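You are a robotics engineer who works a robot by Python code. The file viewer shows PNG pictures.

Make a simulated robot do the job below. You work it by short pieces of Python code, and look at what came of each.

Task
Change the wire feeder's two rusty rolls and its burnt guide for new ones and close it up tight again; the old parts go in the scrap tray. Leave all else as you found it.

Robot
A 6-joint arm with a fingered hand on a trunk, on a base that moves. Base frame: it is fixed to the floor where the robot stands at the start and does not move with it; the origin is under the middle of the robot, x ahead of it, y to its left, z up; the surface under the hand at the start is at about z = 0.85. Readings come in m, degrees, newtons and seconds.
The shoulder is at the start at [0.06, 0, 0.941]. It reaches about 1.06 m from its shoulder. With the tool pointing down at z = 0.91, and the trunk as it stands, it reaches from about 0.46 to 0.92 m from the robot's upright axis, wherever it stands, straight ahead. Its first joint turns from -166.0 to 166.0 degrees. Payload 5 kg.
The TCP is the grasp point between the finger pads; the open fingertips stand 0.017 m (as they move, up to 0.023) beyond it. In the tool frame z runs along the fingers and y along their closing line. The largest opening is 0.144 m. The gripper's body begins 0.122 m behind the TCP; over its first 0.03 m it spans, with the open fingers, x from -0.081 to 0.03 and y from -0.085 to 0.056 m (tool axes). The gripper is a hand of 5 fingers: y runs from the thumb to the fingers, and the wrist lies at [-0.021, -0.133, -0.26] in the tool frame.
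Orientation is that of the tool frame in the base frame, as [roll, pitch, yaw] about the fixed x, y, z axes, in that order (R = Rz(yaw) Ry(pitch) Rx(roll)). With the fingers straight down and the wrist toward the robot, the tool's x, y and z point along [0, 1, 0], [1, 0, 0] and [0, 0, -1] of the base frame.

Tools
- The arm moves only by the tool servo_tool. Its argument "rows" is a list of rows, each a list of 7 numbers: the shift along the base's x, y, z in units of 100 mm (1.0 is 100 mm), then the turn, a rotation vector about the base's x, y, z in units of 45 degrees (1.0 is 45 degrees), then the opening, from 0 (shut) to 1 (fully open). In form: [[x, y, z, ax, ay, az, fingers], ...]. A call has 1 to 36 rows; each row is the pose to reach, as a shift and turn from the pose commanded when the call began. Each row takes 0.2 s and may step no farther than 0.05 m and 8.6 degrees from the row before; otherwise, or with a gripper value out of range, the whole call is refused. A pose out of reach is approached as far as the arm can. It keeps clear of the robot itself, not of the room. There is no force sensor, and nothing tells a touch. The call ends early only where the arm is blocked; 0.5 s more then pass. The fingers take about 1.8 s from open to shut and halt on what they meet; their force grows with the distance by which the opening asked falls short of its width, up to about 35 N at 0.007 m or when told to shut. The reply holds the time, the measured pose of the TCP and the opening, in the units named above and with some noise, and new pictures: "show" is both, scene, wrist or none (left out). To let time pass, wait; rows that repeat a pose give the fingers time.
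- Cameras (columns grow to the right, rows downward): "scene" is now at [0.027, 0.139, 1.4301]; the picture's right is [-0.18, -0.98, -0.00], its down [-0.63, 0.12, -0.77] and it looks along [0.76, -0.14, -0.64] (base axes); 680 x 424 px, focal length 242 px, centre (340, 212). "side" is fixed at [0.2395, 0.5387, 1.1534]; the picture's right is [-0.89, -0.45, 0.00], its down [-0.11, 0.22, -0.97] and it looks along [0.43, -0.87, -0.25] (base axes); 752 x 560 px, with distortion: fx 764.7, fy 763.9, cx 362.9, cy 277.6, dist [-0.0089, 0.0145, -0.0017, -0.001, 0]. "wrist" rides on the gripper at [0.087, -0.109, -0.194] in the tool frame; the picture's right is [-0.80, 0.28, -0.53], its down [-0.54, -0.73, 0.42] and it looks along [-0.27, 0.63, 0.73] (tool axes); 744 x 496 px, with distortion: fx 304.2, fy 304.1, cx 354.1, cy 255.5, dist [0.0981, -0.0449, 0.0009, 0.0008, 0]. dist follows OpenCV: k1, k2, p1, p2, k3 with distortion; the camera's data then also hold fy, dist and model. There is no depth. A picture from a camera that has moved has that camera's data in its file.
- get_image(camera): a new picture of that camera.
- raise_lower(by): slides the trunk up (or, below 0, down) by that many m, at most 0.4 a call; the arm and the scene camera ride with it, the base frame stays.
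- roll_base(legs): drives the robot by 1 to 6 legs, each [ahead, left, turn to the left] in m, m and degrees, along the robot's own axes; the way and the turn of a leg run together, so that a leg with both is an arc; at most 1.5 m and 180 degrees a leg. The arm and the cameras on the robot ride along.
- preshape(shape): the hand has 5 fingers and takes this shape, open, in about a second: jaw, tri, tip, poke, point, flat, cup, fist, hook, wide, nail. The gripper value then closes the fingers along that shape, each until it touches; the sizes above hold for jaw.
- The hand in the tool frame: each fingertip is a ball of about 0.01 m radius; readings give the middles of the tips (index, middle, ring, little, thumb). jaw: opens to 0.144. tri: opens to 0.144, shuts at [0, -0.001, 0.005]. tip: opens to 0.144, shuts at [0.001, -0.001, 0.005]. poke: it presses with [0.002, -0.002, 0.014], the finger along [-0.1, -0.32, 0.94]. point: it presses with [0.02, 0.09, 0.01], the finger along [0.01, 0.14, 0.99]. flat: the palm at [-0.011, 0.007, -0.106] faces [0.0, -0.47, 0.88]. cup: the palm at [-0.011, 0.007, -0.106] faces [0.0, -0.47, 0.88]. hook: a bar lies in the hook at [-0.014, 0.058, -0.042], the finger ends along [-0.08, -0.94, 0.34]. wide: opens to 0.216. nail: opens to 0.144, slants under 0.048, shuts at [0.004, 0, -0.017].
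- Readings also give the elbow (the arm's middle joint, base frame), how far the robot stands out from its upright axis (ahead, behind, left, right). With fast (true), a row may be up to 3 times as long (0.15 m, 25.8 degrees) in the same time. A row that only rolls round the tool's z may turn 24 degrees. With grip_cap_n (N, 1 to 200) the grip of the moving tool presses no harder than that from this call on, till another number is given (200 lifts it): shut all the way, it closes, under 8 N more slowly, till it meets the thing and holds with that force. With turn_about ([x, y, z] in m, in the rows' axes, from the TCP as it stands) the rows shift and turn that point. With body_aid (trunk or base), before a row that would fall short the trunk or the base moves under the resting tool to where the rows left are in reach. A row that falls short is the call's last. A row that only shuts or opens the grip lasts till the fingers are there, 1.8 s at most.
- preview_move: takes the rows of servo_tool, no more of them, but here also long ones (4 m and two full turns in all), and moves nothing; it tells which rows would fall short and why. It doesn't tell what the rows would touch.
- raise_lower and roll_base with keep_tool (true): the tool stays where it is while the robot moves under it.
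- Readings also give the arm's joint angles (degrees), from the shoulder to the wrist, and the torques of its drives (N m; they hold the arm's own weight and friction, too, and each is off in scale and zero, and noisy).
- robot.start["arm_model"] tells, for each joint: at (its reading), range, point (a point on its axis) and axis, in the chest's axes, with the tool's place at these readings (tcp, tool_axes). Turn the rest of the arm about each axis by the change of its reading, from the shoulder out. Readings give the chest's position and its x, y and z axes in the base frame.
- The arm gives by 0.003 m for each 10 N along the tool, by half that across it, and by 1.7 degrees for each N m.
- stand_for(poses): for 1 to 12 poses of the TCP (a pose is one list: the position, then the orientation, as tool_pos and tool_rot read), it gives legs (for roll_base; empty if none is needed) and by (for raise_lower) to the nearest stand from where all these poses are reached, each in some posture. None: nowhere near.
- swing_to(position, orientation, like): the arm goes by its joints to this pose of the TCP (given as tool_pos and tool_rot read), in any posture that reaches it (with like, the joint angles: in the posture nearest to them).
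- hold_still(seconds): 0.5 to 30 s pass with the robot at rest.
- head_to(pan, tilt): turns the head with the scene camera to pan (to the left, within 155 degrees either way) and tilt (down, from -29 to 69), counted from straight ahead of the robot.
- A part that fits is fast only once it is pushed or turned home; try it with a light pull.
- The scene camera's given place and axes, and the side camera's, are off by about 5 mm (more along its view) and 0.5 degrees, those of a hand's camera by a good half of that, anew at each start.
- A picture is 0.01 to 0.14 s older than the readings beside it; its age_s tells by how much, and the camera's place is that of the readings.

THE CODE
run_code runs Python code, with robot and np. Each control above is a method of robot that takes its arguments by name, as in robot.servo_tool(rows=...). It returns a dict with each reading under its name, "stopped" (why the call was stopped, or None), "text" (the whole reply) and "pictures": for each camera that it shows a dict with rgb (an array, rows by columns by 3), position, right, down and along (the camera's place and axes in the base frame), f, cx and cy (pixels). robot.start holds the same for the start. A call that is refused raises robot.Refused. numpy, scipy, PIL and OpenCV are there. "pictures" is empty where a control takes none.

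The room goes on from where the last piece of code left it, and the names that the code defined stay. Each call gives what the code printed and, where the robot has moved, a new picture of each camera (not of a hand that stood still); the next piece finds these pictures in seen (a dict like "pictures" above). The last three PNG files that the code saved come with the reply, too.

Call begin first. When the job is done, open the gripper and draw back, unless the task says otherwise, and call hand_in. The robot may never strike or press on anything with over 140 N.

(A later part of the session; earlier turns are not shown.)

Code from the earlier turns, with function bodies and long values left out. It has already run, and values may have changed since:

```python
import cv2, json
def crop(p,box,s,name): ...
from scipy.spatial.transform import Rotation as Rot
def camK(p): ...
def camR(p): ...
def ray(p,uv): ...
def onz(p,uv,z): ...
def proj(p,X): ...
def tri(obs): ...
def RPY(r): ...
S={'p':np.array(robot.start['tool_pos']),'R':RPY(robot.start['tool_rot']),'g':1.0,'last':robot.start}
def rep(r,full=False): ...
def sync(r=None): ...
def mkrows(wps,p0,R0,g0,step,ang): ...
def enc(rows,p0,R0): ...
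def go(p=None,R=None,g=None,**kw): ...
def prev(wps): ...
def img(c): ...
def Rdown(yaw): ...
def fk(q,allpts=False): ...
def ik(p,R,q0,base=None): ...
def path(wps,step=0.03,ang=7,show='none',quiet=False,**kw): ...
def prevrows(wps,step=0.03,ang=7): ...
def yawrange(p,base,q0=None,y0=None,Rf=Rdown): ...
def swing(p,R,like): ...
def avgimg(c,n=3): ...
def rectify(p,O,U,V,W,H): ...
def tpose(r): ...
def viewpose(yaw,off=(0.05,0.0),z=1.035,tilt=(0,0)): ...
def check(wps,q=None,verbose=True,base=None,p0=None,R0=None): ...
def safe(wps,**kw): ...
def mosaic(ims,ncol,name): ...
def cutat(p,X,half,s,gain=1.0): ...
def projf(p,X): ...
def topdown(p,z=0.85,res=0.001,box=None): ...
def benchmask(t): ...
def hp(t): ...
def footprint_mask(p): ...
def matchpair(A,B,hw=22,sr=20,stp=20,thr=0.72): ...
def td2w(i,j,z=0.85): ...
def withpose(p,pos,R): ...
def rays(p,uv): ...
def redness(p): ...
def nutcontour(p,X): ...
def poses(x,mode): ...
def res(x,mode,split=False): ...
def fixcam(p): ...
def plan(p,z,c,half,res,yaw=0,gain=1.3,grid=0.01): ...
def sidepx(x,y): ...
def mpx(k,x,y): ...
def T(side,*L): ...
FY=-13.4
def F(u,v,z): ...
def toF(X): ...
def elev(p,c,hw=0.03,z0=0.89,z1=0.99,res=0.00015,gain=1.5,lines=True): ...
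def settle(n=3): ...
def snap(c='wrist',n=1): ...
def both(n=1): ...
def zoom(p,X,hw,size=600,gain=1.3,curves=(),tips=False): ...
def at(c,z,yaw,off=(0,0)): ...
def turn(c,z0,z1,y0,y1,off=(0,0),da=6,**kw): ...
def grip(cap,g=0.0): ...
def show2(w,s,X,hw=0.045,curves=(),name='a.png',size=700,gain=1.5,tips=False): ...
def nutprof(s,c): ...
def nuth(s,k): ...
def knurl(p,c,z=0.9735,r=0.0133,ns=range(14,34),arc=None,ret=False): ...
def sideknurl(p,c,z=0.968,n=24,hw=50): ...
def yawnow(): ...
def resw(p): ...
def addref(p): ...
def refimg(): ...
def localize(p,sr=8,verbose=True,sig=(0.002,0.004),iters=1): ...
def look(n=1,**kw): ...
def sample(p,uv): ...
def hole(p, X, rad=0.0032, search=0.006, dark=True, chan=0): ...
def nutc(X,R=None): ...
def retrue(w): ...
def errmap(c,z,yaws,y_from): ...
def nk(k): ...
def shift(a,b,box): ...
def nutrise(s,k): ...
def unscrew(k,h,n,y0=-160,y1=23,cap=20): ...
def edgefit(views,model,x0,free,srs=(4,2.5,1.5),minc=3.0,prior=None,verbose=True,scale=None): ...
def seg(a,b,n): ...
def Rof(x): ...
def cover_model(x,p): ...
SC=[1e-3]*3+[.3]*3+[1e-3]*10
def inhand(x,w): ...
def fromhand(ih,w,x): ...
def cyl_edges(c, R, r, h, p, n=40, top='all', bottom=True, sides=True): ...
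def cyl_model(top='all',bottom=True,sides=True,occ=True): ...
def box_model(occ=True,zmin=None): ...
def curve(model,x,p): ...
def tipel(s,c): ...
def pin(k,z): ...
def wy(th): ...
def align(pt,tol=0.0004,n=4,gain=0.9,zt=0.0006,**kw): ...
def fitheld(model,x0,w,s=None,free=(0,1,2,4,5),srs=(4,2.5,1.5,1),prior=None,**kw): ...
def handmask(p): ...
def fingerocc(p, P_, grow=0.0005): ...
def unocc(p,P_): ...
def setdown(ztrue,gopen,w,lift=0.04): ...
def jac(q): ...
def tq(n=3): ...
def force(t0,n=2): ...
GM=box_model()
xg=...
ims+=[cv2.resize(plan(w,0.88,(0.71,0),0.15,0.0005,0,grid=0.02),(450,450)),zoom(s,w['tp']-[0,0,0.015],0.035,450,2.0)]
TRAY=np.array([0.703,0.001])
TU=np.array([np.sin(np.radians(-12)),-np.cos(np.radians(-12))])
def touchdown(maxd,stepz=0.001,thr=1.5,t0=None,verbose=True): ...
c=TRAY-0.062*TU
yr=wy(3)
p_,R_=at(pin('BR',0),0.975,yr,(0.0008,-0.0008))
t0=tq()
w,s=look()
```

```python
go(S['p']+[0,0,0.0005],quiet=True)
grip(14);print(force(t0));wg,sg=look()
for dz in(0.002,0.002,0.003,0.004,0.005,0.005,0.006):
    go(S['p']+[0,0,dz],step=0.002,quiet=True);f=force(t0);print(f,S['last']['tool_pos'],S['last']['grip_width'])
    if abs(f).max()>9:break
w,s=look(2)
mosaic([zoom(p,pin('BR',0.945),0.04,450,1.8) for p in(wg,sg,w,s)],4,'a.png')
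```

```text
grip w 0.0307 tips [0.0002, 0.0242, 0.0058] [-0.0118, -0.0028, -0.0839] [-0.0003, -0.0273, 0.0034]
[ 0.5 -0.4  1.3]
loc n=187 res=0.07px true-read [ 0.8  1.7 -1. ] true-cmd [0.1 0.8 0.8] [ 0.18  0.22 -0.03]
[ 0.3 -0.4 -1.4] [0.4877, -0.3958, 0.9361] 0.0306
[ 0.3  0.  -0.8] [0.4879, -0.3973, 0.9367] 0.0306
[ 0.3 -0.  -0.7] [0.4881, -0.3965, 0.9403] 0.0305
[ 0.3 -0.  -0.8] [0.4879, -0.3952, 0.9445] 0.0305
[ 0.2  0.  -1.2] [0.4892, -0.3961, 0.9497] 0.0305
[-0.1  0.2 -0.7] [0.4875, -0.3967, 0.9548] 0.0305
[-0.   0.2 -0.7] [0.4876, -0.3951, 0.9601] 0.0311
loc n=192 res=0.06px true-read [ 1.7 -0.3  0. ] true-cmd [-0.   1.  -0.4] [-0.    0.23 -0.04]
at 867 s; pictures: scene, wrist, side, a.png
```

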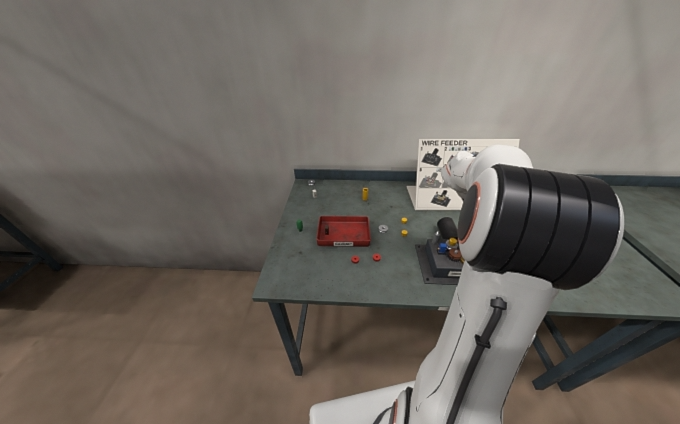

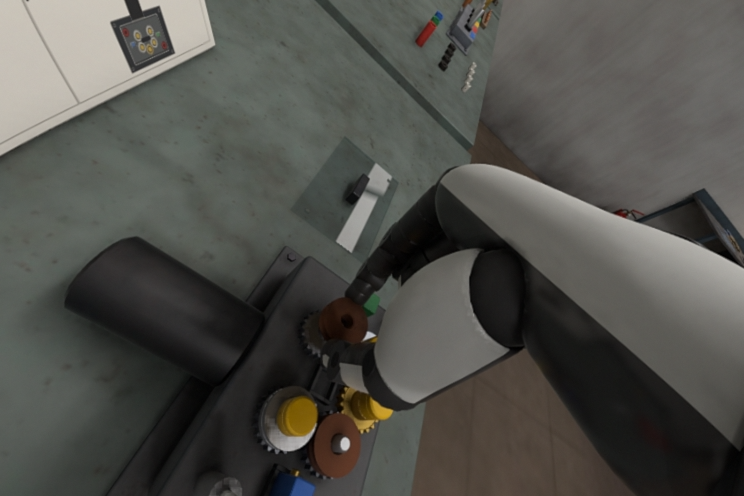

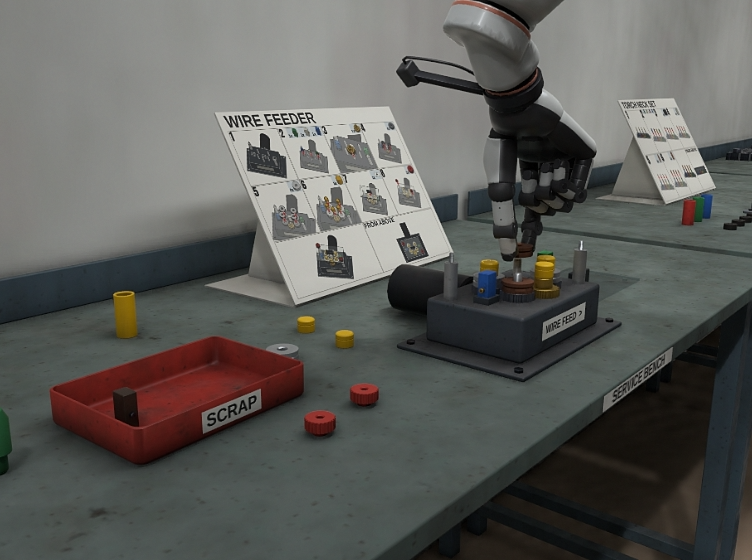

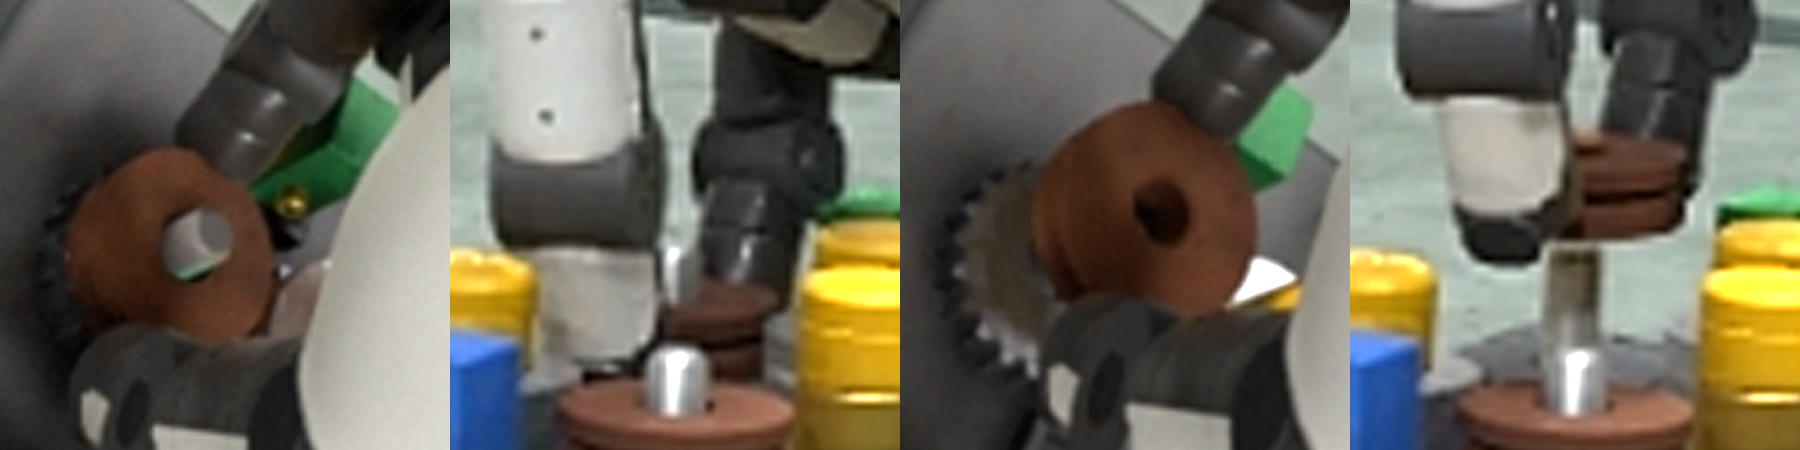

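```python
def rollm(x,p):
    R=Rof(x);P1,T1,v1=cyl_edges(x[:3],R,x[6],x[7],p,n=60,top='all',bottom=True,sides=False)
    P2,T2,v2=cyl_edges(x[:3],R,x[8],x[7],p,n=20,top='all',bottom=False,sides=False)
    P_=np.r_[P1,P2];return P_,np.r_[T1,T2],np.r_[v1,v2]&unocc(p,P_)
PR=[.003]*3+[1,3,3,.001,.001,.001]
xr=fitheld(rollm,[*pin('BR',w['tp'][2]-0.0025),FY,0,0,0.0186,0.012,0.0052],w,s,free=(0,1,2,4,5,8),minc=2,prior=PR);print(xr,inhand(xr,w)[0])
ims=[zoom(p,xr[:3]-[0,0,.006],0.03,450,1.8,curve(rollm,xr,p)) for p in(w,s)]
def toscrap(c):
    safe([(np.r_[S['p'][:2],1.01],None,None),(*at((0.58,-0.2),1.01,-50),None),(*at(c,0.99,-12),None),(*at(c,0.88,-12),None)],quiet=True);settle()
    d,f=touchdown(0.014,0.001,1.2);rep(S['last'])
    go(g=0.30,quiet=True);settle(2);go(S['p']+[0,0,0.05],step=0.01,quiet=True);go(S['p']+[0,0,0.08],quiet=True)
toscrap(TRAY-0.005*TU)
mosaic(ims,2,'a.png')
```

```text
edgefit n=133 med=0.15px inl=0.87
[  0.4904  -0.394    0.9588 -13.4     -0.4389  -0.5787   0.0186   0.012    0.0053] [ 0.0009 -0.0015  0.0012]
[(1.0, [-0.0, 0.2, 0.2]), (2.0, [-0.3, 0.0, 0.4]), (3.0, [0.1, -0.1, 0.0]), (4.0, [0.1, 0.1, 0.0]), (5.0, [0.2, -0.2, 0.1]), (6.0, [0.2, -0.2, 0.1]), (7.0, [0.0, -0.1, 0.1]), (8.0, [0.2, -0.2, 0.8]), (9.0, [0.1, 0.5, 3.2])]
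t=884.3 pos=[0.7026, 0.0045, 0.8711] rot=[-179.8, 0.0, 78.2] w=0.0304 stop=None J=[-1.3, 20.8, 0.0, 107.6, -32.1, 19.9, 31.5]
at 889 s; pictures: scene, wrist, side, a.png
```

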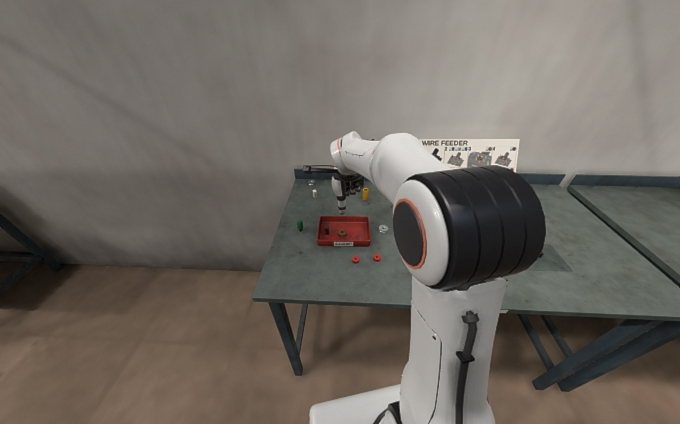

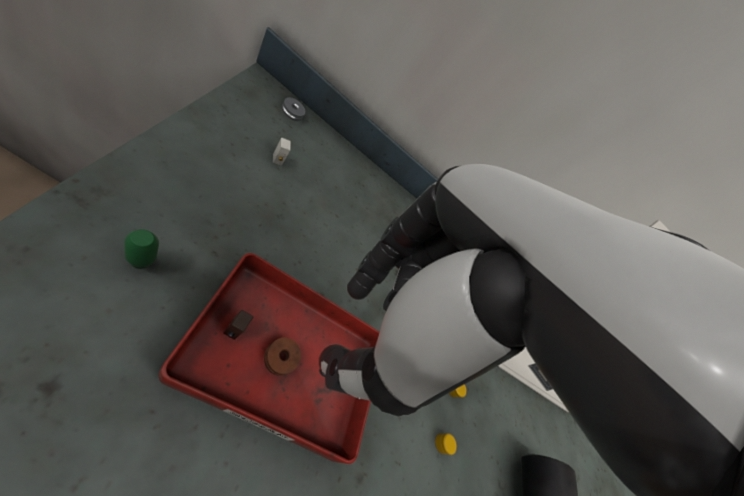

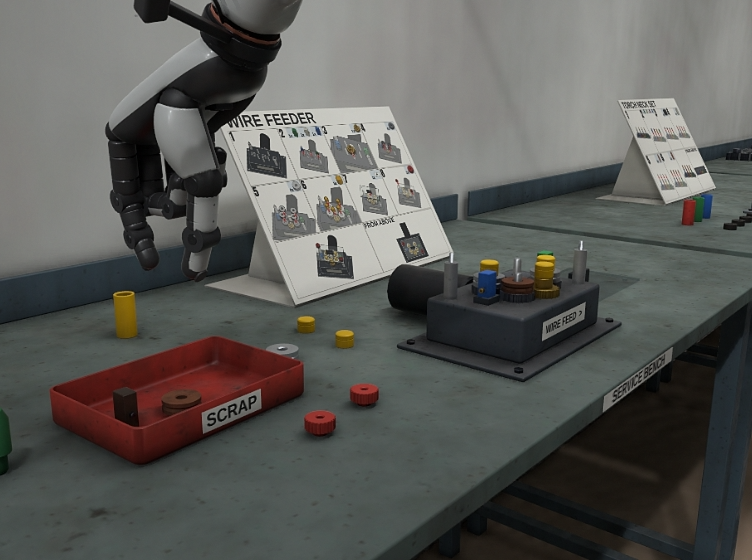

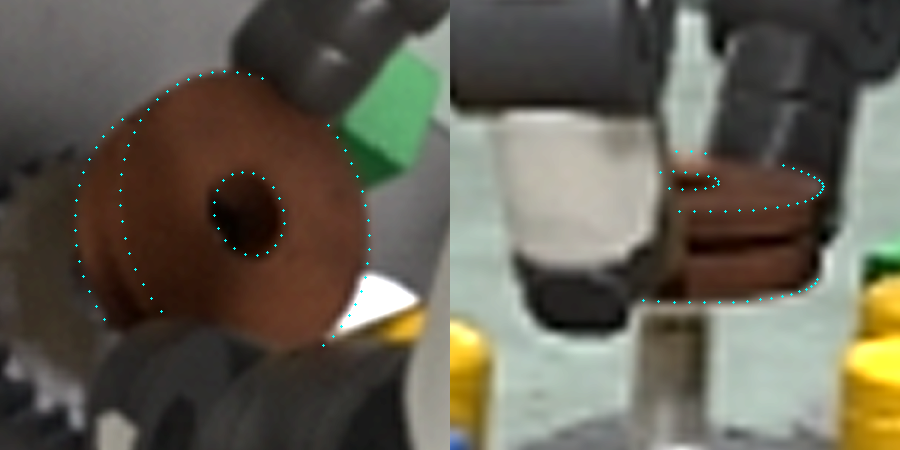

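```python
yr2=wy(32)
p_,R_=at(pin('FL',0),0.975,yr2,(0.0008,-0.001))
safe([(*at((0.58,-0.2),1.02,-50),None),(p_+[0,0,0.035],R_,None)],quiet=True)
go(g=0.29,quiet=True);go(p_,quiet=True)
w,s=align(p_,n=2);wS2=w
go(S['p']-[0,0,0.02],step=0.006,quiet=True)
w,s=align(p_-[0,0,0.02],n=3);print(w['tips'][[0,4]],w['w'])
t0=tq()
for dz in(0.005,0.004,0.004,0.003):
    go(S['p']-[0,0,dz],step=0.003,quiet=True);f=force(t0);print(S['p'][2].round(4),f);assert abs(f).max()<4
d,f=touchdown(0.006,0.001,1.5,t0)
w,s=look();print(toF(w['tp']))
show2(w,s,pin('FL',0.93),0.05,tips=True)
```

```text
align err [ 0.92 -0.64 -0.16]
align err [ 0.32 -0.38  0.26]
align err [ 0.25 -0.84  0.  ]
align err [0.26 0.24 0.32]
[[ 0.0005  0.0312  0.0059]
 [-0.0001 -0.0329  0.0037]] 0.0427
0.9499 [ 0.5 -0.3 -0.5]
0.9459 [ 0.2 -0.2  0.1]
0.9419 [ 0.4 -0.3 -0.3]
0.9389 [ 0.3 -0.4  0.1]
[(1.0, [0.4, -0.4, -0.0]), (2.0, [0.5, -0.4, -0.2]), (3.0, [0.5, -0.7, -0.2]), (4.0, [0.4, -0.5, -0.3]), (5.0, [0.8, -0.4, 0.8]), (6.0, [0.3, -0.9, 2.4])]
loc n=156 res=0.07px true-read [0.1 1.5 0.3] true-cmd [-0.6  0.6  1.3] [-0.08  0.07  0.32]
[-0.0324 -0.0192  0.9342]
at 911 s; pictures: scene, wrist, side, a.png
```

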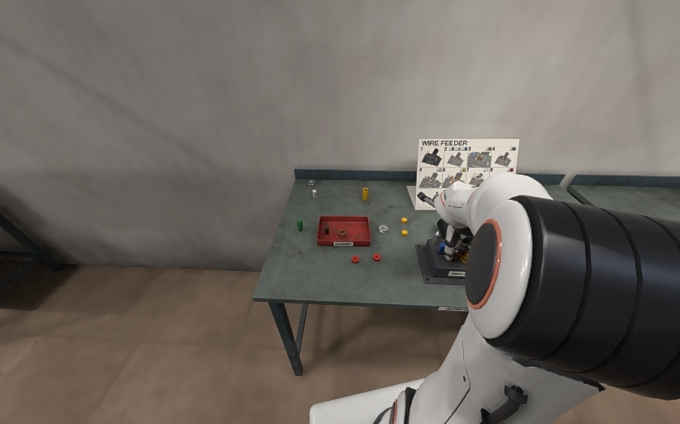

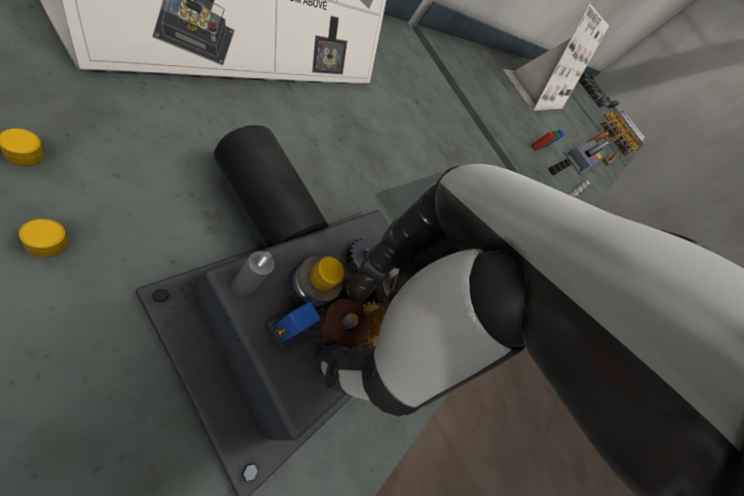

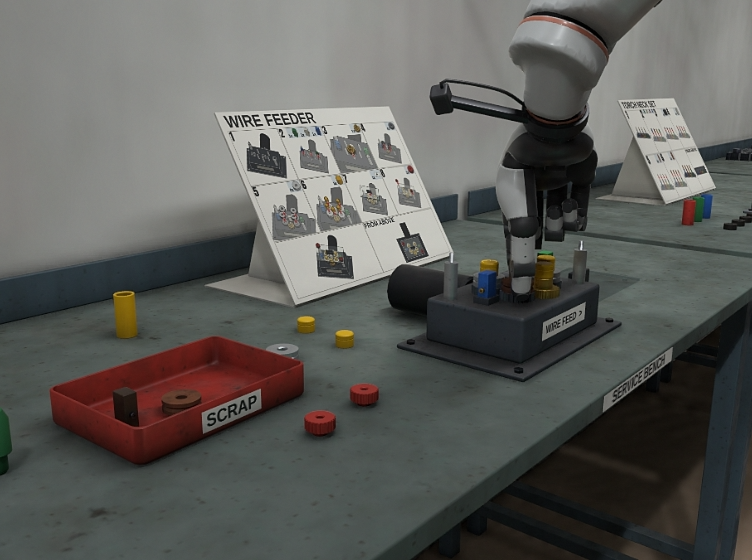

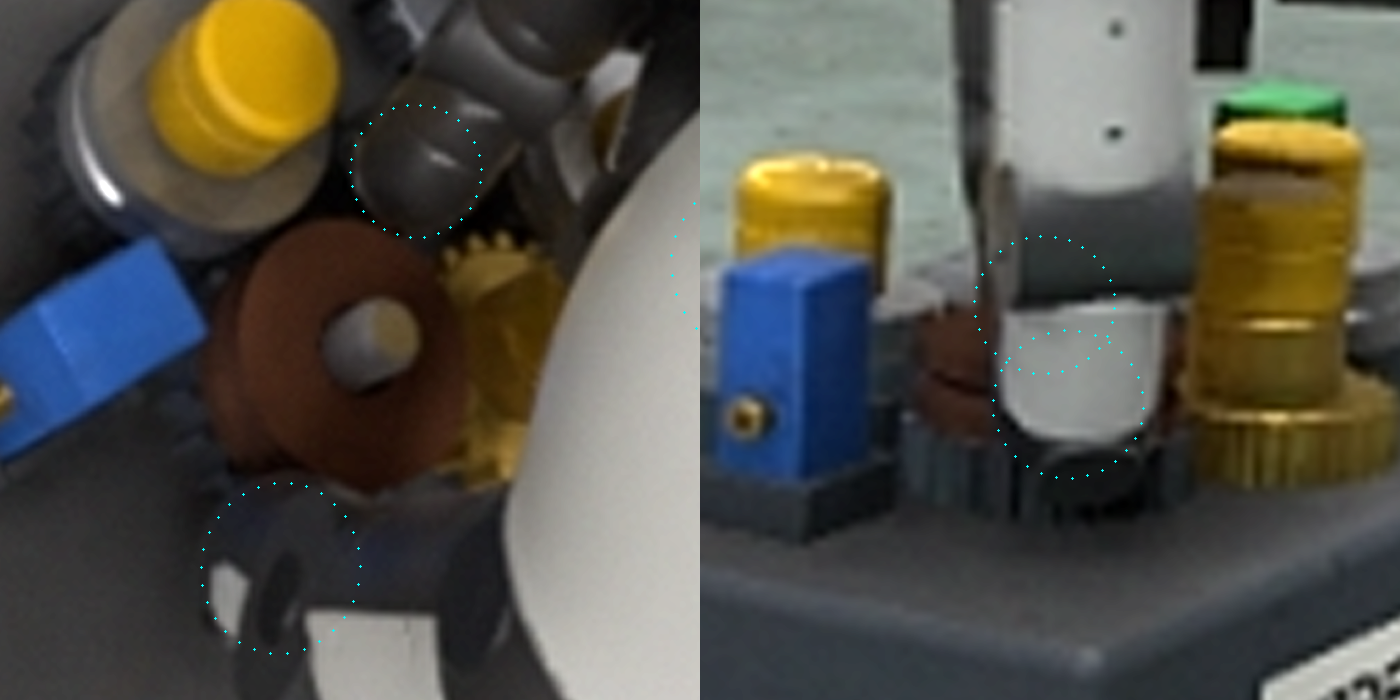

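```python
go(S['p']+[0,0,0.001],quiet=True)
grip(14);print(force(t0));wg,sg=look()
for dz in(0.002,0.002,0.003,0.004,0.005,0.005,0.007):
    go(S['p']+[0,0,dz],step=0.002,quiet=True);f=force(t0);print(f,S['last']['tool_pos'],S['last']['grip_width'])
    if abs(f).max()>9:break
w,s=look(2)
xr=fitheld(rollm,[*pin('FL',w['tp'][2]-0.002),FY,0,0,0.0186,0.012,0.0053],w,s,free=(0,1,2,4,5),minc=2,prior=PR);print(xr,inhand(xr,w)[0])
mosaic([zoom(p,pin('FL',0.945),0.04,450,1.8) for p in(wg,sg,w,s)],4,'a.png')
```

```text
grip w 0.0325 tips [-0.0008, 0.0259, 0.0058] [-0.0123, -0.0036, -0.0834] [0.0, -0.0297, 0.0039]
[-1.4 -1.5  2.3]
loc n=159 res=0.06px true-read [-0.3  1.7 -0.8] true-cmd [-1.4  0.7  0.9] [-0.31  0.06  0.19]
[-1.7 -0.9 -1. ] [0.4674, -0.3233, 0.9357] 0.0321
[-1.9 -1.9 -4.4] [0.4667, -0.3207, 0.9359] 0.0322
[-1.7 -0.1 -0.5] [0.4679, -0.3216, 0.9404] 0.0314
[-3.6 -1.1 -1.5] [0.467, -0.3209, 0.9433] 0.0314
[-2.9  0.3 -1.2] [0.468, -0.3222, 0.9493] 0.0314
[-0.5 -0.   0.7] [0.4682, -0.3215, 0.9547] 0.0314
[-0.1 -0.  -0.6] [0.4682, -0.322, 0.9619] 0.0314
loc n=172 res=0.06px true-read [0.  1.3 0.3] true-cmd [-0.5  1.5  0.4] [0.1  0.16 0.36]
edgefit n=118 med=0.18px inl=0.83
[  0.4709  -0.3192   0.9591 -13.4      1.8093   1.8436   0.0186   0.012    0.0053] [ 0.003  -0.0006  0.0031]
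at 925 s; pictures: scene, wrist, side, a.png
```

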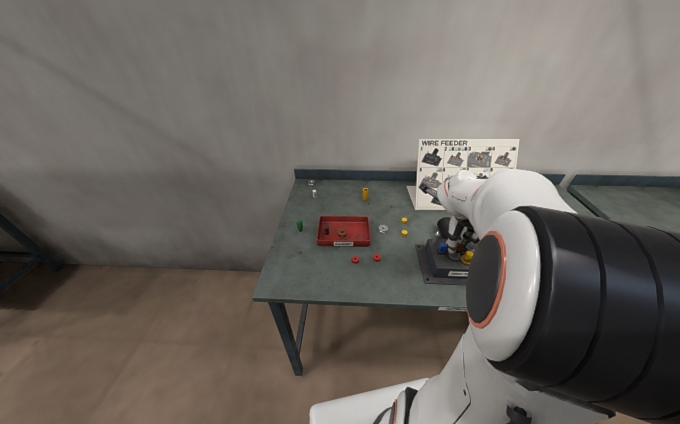

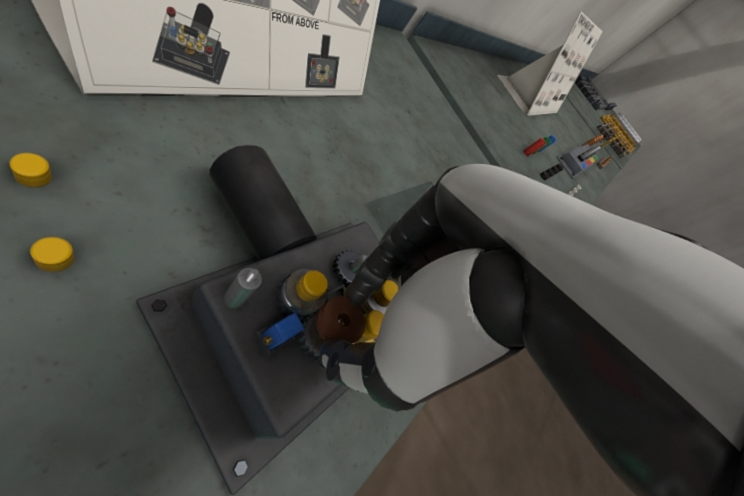

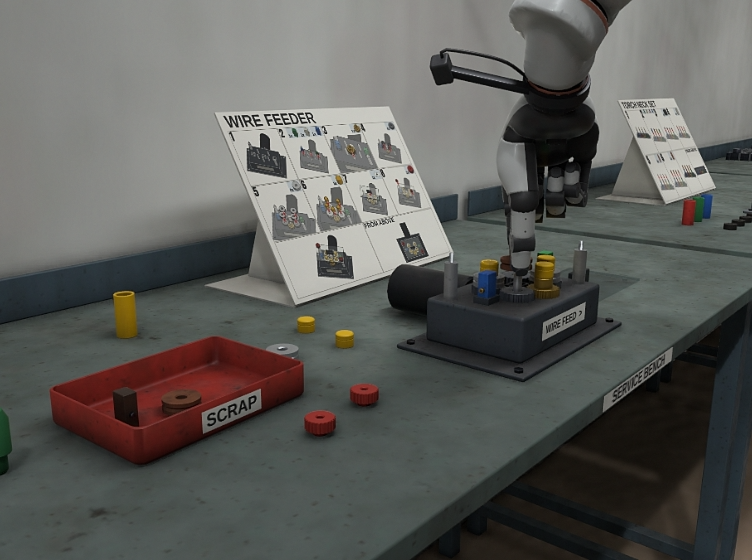

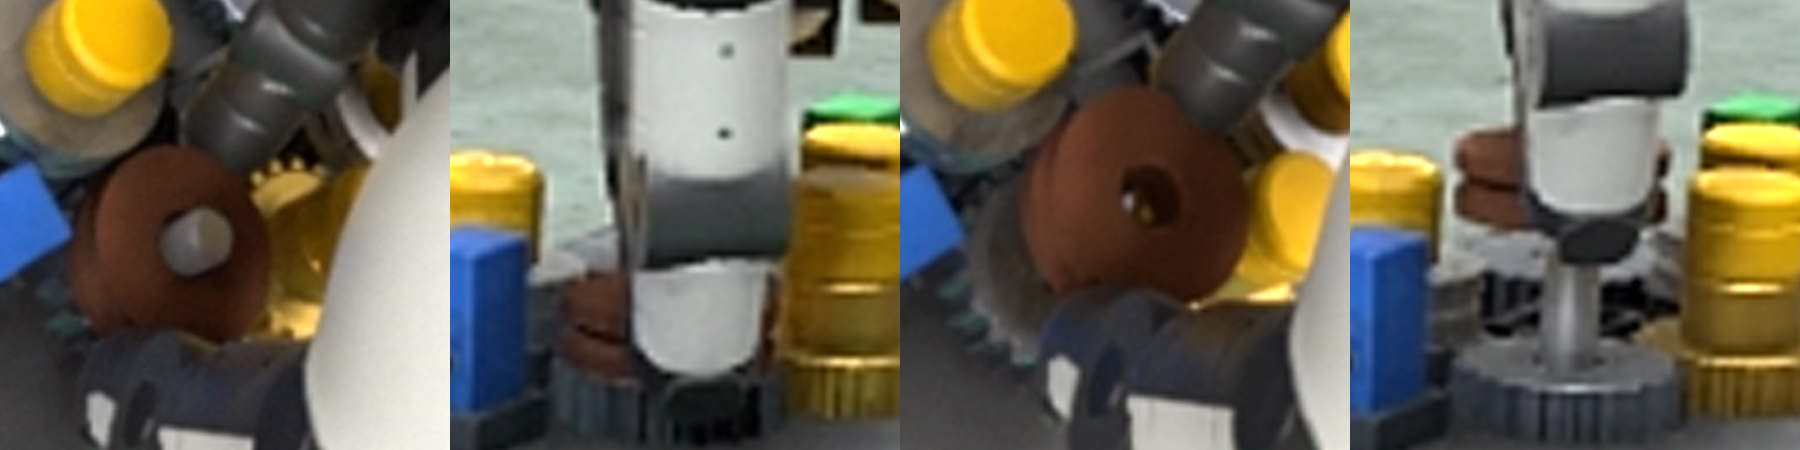

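```python
c=TRAY+0.052*TU
safe([(np.r_[S['p'][:2],0.995],None,None),(*at((0.56,-0.18),0.995,-50),None),(*at(c,0.95,-12),None),(*at(c,0.88,-12),None)],step=0.02,ang=5);settle()
d,f=touchdown(0.014,0.001,1.2);rep(S['last'])
go(g=0.30,quiet=True);settle(2);go(S['p']+[0,0,0.05],step=0.01,quiet=True);go(S['p']+[0,0,0.08],quiet=True)
# look at the bare pins and socket
EV_=[]
safe([(*at((0.56,-0.2),1.02,FY),None)],quiet=True)
for a in[(FY,(0.11,-0.06),0.995),(FY,(0.08,0.04),0.995),(-60,(0.08,0.0),0.995),(-103.4,(0.085,-0.05),0.995)]:
    safe([(*viewpose(*a),None)],quiet=True);w,s=look(2);EV_.append(w)
SE=s
mosaic([zoom(p,F(0,0,0.925),0.065,800,1.8) for p in EV_],2,'a.png')
```

```text
t=930.9 pos=[0.691, -0.0498, 0.8808] rot=[-179.8, 0.2, 78.3] w=0.0314 stop=None J=[4.9, 18.8, 0.0, 109.1, -19.9, 18.6, 15.3]
[(1.0, [-0.0, 0.1, 0.0]), (2.0, [0.1, -0.1, -0.1]), (3.0, [-0.0, -0.2, 0.1]), (4.0, [-0.3, -0.1, 0.2]), (5.0, [0.2, -0.1, -0.3]), (6.0, [0.2, -0.0, -0.3]), (7.0, [0.1, -0.1, -0.2]), (8.0, [0.7, -0.1, -0.2]), (9.0, [-0.1, -0.8, 2.8])]
t=943.7 pos=[0.691, -0.0489, 0.8726] rot=[-179.8, 0.1, 78.2] w=0.0312 stop=None J=[4.9, 19.4, 0.0, 109.7, -21.0, 17.2, 17.2]
loc n=161 res=0.07px true-read [ 0.1 -0.5  0.2] true-cmd [-0.7  0.1  0.6] [-0.1  -0.03  0.17]
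loc n=178 res=0.08px true-read [-1.8 -1.   0. ] true-cmd [-1.8  0.3  1. ] [-0.03  0.11  0.22]
loc n=157 res=0.05px true-read [0.6 0.1 0.7] true-cmd [-0.9  1.2  0.7] [0.34 0.06 0.  ]
loc n=197 res=0.05px true-read [0.5 0.9 0.7] true-cmd [-0.5  0.6  0.2] [-0.03 -0.08  0.24]
at 961 s; pictures: scene, wrist, side, a.png
```

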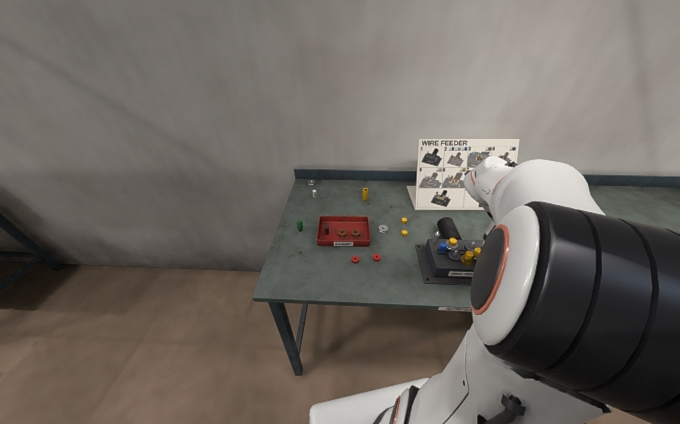

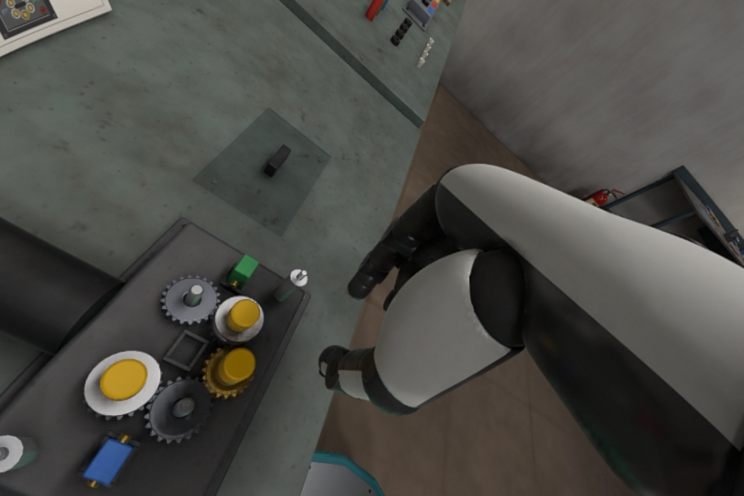

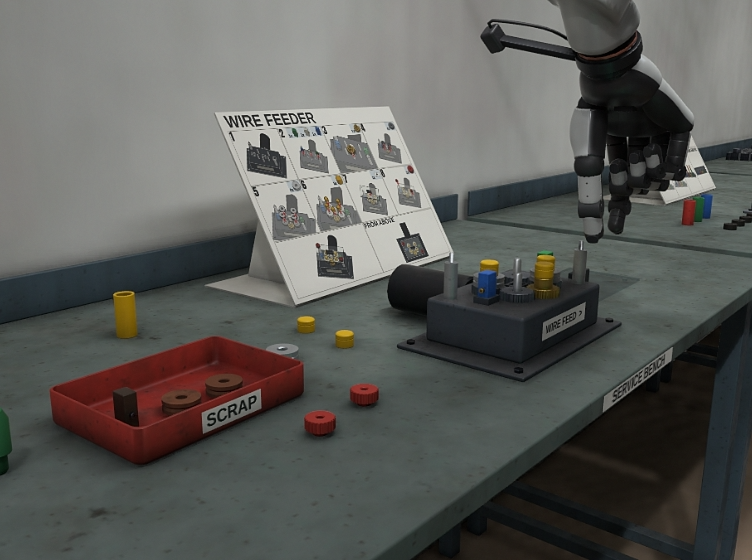

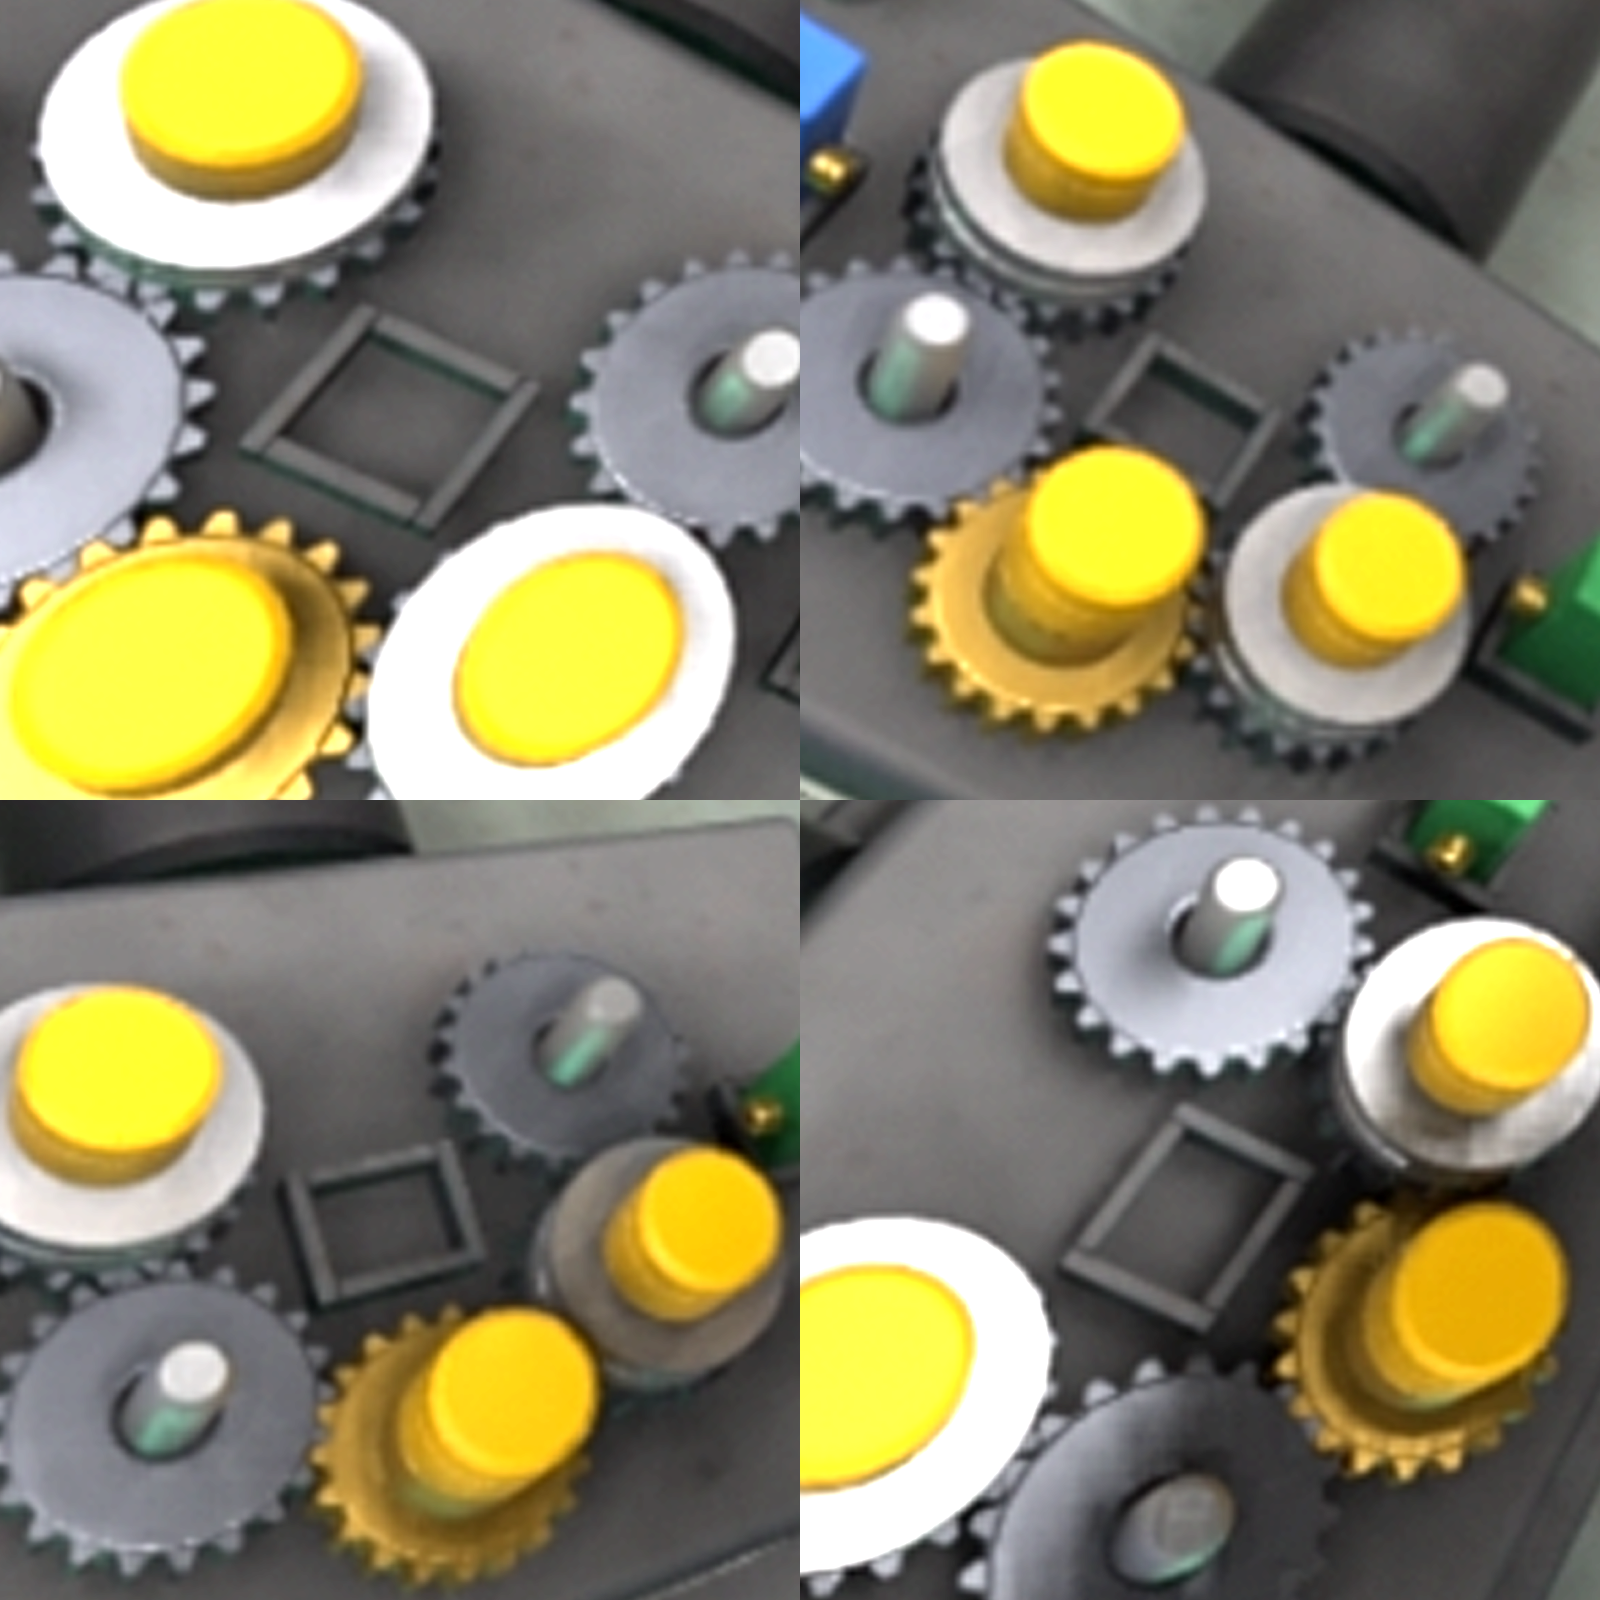

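```python
PINX={}
for k in('FL','BR'):
    x=edgefit(EV_,cyl_model('far',False,True),[*pin(k,0.942),FY,0,0,0.0048,0.016],[0,1,2,6],srs=(2,1.5,1),scale=SC);PINX[k]=x;print(k,toF(x[:3]),x[6])
def sock(x,p):
    R=Rof(x);L=[]
    for a,b in((x[6],x[7]),(x[8],x[9])):
        c=[(-a,-b,0),(a,-b,0),(a,b,0),(-a,b,0)];L+=[seg(c[i],c[(i+1)%4],10) for i in range(4)]
    P_=np.concatenate([l[0] for l in L])@R.T+x[:3];return P_,np.concatenate([l[1] for l in L])@R.T,np.tile([False]+[True]*8+[False],8)
xs=edgefit(EV_,sock,[*F(0,0,0.917),FY,0,0,0.0095,0.0075,0.0125,0.0105],[0,1,2,3,6,7,8,9],srs=(2,1.5,1),minc=1.5,scale=SC);print(toF(xs[:3]),xs[3],xs[6:])
ims=[zoom(p,F(0,0,0.917),0.02,450,2.2,curve(sock,xs,p)) for p in EV_[::3]]
NR=np.array([0.695,-0.16,0.862]);yn=-35
safe([(S['p']+[0,0,0.02],None,None),(*at((0.55,-0.25),1.015,-60),None),(*at(NR,0.99,yn),None),(*at(NR,0.905,yn,(0.01,0.01)),None)],quiet=True)
w,s=look(2);addref(w)
X,sc=hole(w,NR,0.0053,0.008,chan=1);print(X,sc)
xn=edgefit([w],rollm,[*X,FY,0,0,0.0186,0.012,0.0053],[0,1,6,7,8],srs=(3,2,1),scale=SC);print(xn)
ims+=[zoom(p,xn[:3],0.03,450,1.5,curve(rollm,xn,p)) for p in(w,s)];mosaic(ims,4,'a.png')
```

```text
edgefit n=100 med=0.21px inl=0.69
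FL [-0.0341 -0.0201  0.936 ] 0.005063881545387374
edgefit n=111 med=0.20px inl=0.89
BR [0.0342 0.0194 0.9416] 0.003462715669404368
edgefit n=243 med=0.13px inl=0.97
[-0.     -0.0002  0.9172] -13.362049224536426 [0.0097 0.0077 0.0121 0.01  ]
loc n=158 res=0.06px true-read [-1.4  2.6 -1.2] true-cmd [-1.3  2.9  0.7] [0.03 0.14 0.13]
[ 0.6929 -0.1587  0.862 ] 40.80693054199219
edgefit n=100 med=0.08px inl=0.95
[  0.6933  -0.1594   0.862  -13.4      0.       0.       0.0186   0.0078   0.006 ]
at 966 s; pictures: scene, wrist, side, a.png
```

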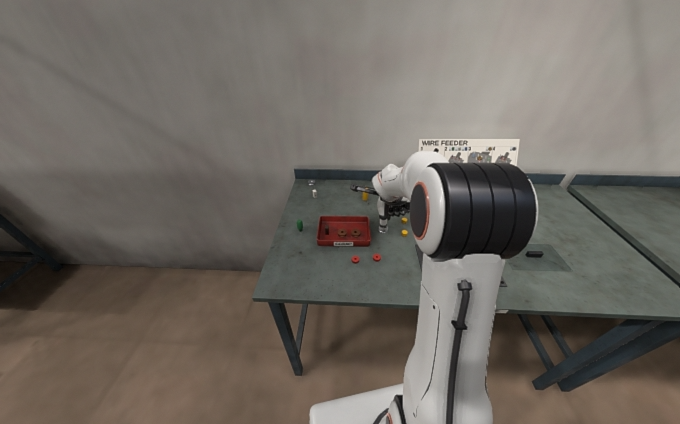

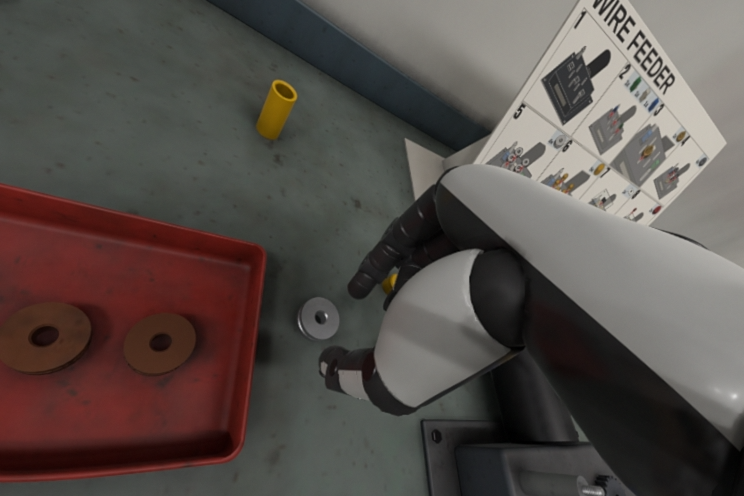

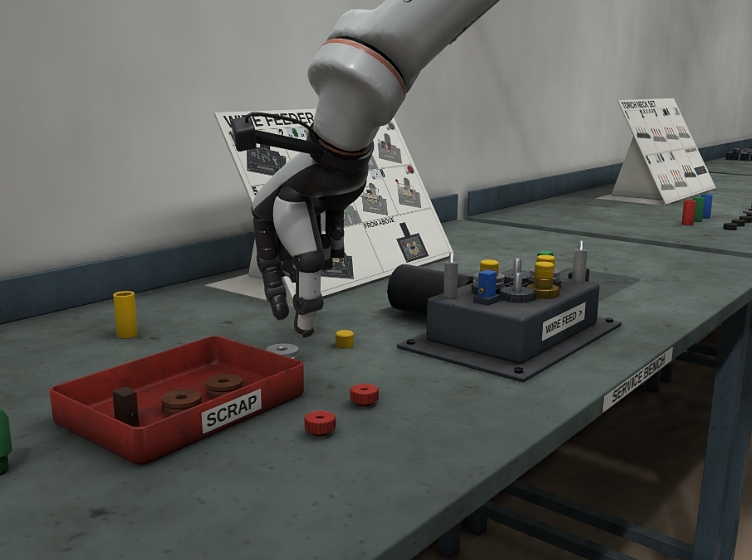

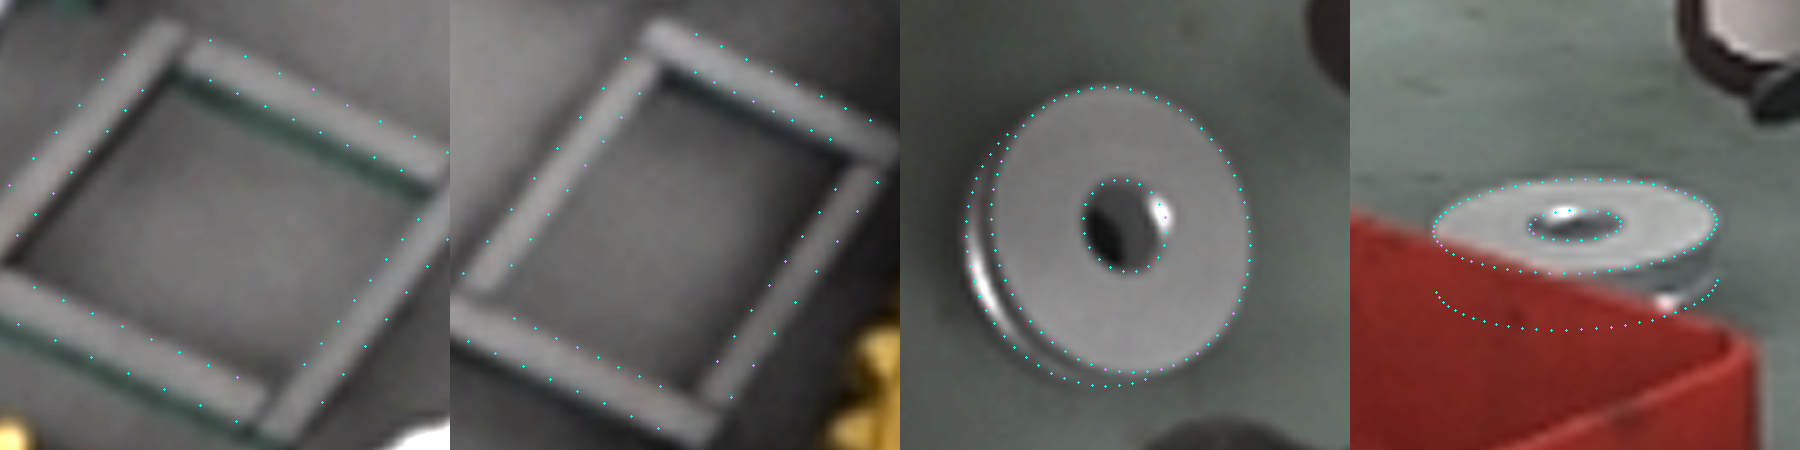

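```python
def Rtilt(yaw,tx): return Rdown(yaw)*Rot.from_euler('x',-tx,degrees=True)   # tx>0: thumb lower than index
print(Rtilt(0,2).apply([0,-0.03,0]))
def att(c,z,R,off=(0,0)):
    o=R.apply([off[0],off[1],0]);return np.array([c[0]-o[0],c[1]-o[1],z]),R
p_,R_=att(xn[:3],0.885,Rtilt(-15,1.0),(0.0003,-0.0012))
safe([(p_+[0,0,0.015],R_,None)],quiet=True);go(g=0.3,quiet=True);go(p_+[0.001,-0.0025,0],quiet=True)
w,s=align(p_,n=3)
t0=tq();go(S['p']-[0,0,0.013],step=0.004,quiet=True)
w,s=align(p_-[0,0,0.013],n=3)
d,f=touchdown(0.008,0.001,3.5,t0)
w,s=look();print(w['tp'],[ (w['tp']+w['tR'].apply(w['tips'][i])).round(4) for i in(0,4)])
grip(12);print(force(t0));wg,sg=look()
go(S['p']+[0,0,0.007],step=0.002,quiet=True);print(force(t0))
w,s=look(2)
xr=fitheld(rollm,[*xn[:2],0.868,FY,0,0,0.0186,0.012,0.006],w,None,free=(0,1,2,4,5),minc=2,prior=PR);print(xr,inhand(xr,w)[0])
mosaic([zoom(p,xn[:3],0.04,450,1.5,c_) for p,c_ in((wg,()),(sg,()),(w,curve(rollm,xr,w)),(s,curve(rollm,xr,s)))],4,'a.png')
```

```text
[-0.03   0.    -0.001]
align err [ 1.53 -0.63  0.7 ]
align err [-0.41  0.54 -0.05]
align err [ 0.1  -0.16  0.05]
align err [-0.28 -0.59  0.07]
align err [-0.15  0.29  0.26]
[(1.0, [0.3, -0.1, -0.1]), (2.0, [0.3, 0.1, -0.1]), (3.0, [0.5, 0.1, -0.2]), (4.0, [0.6, -0.2, -0.5]), (5.0, [0.2, -0.6, 1.5]), (6.0, [0.0, -0.5, 2.4]), (7.0, [-0.9, -0.3, 4.5])]
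loc n=130 res=0.05px true-read [-0.9  2.1 -0.3] true-cmd [-2.2  2.5  1.6] [0.1  0.31 0.18]
[ 0.694  -0.1606  0.8672] [array([ 0.725 , -0.1691,  0.862 ]), array([ 0.6617, -0.1522,  0.863 ])]
grip w 0.0296 tips [-0.0002, 0.0225, 0.0059] [-0.0119, -0.0051, -0.0791] [0.0011, -0.0288, 0.0038]
[-2.3  0.6  5. ]
loc n=130 res=0.05px true-read [-0.6  2.9 -1.3] true-cmd [-2.8  2.9  1.6] [0.18 0.38 0.18]
[-0.3 -0.1 -0.3]
loc n=142 res=0.05px true-read [-2.1  1.  -1.3] true-cmd [-2.3  2.2 -1.3] [0.06 0.09 0.15]
edgefit n=75 med=0.07px inl=0.96
[  0.6927  -0.1599   0.8655 -13.4     -0.7411   0.0492   0.0186   0.012    0.006 ] [ 0.0008 -0.0014  0.0059]
at 988 s; pictures: scene, wrist, side, a.png
```

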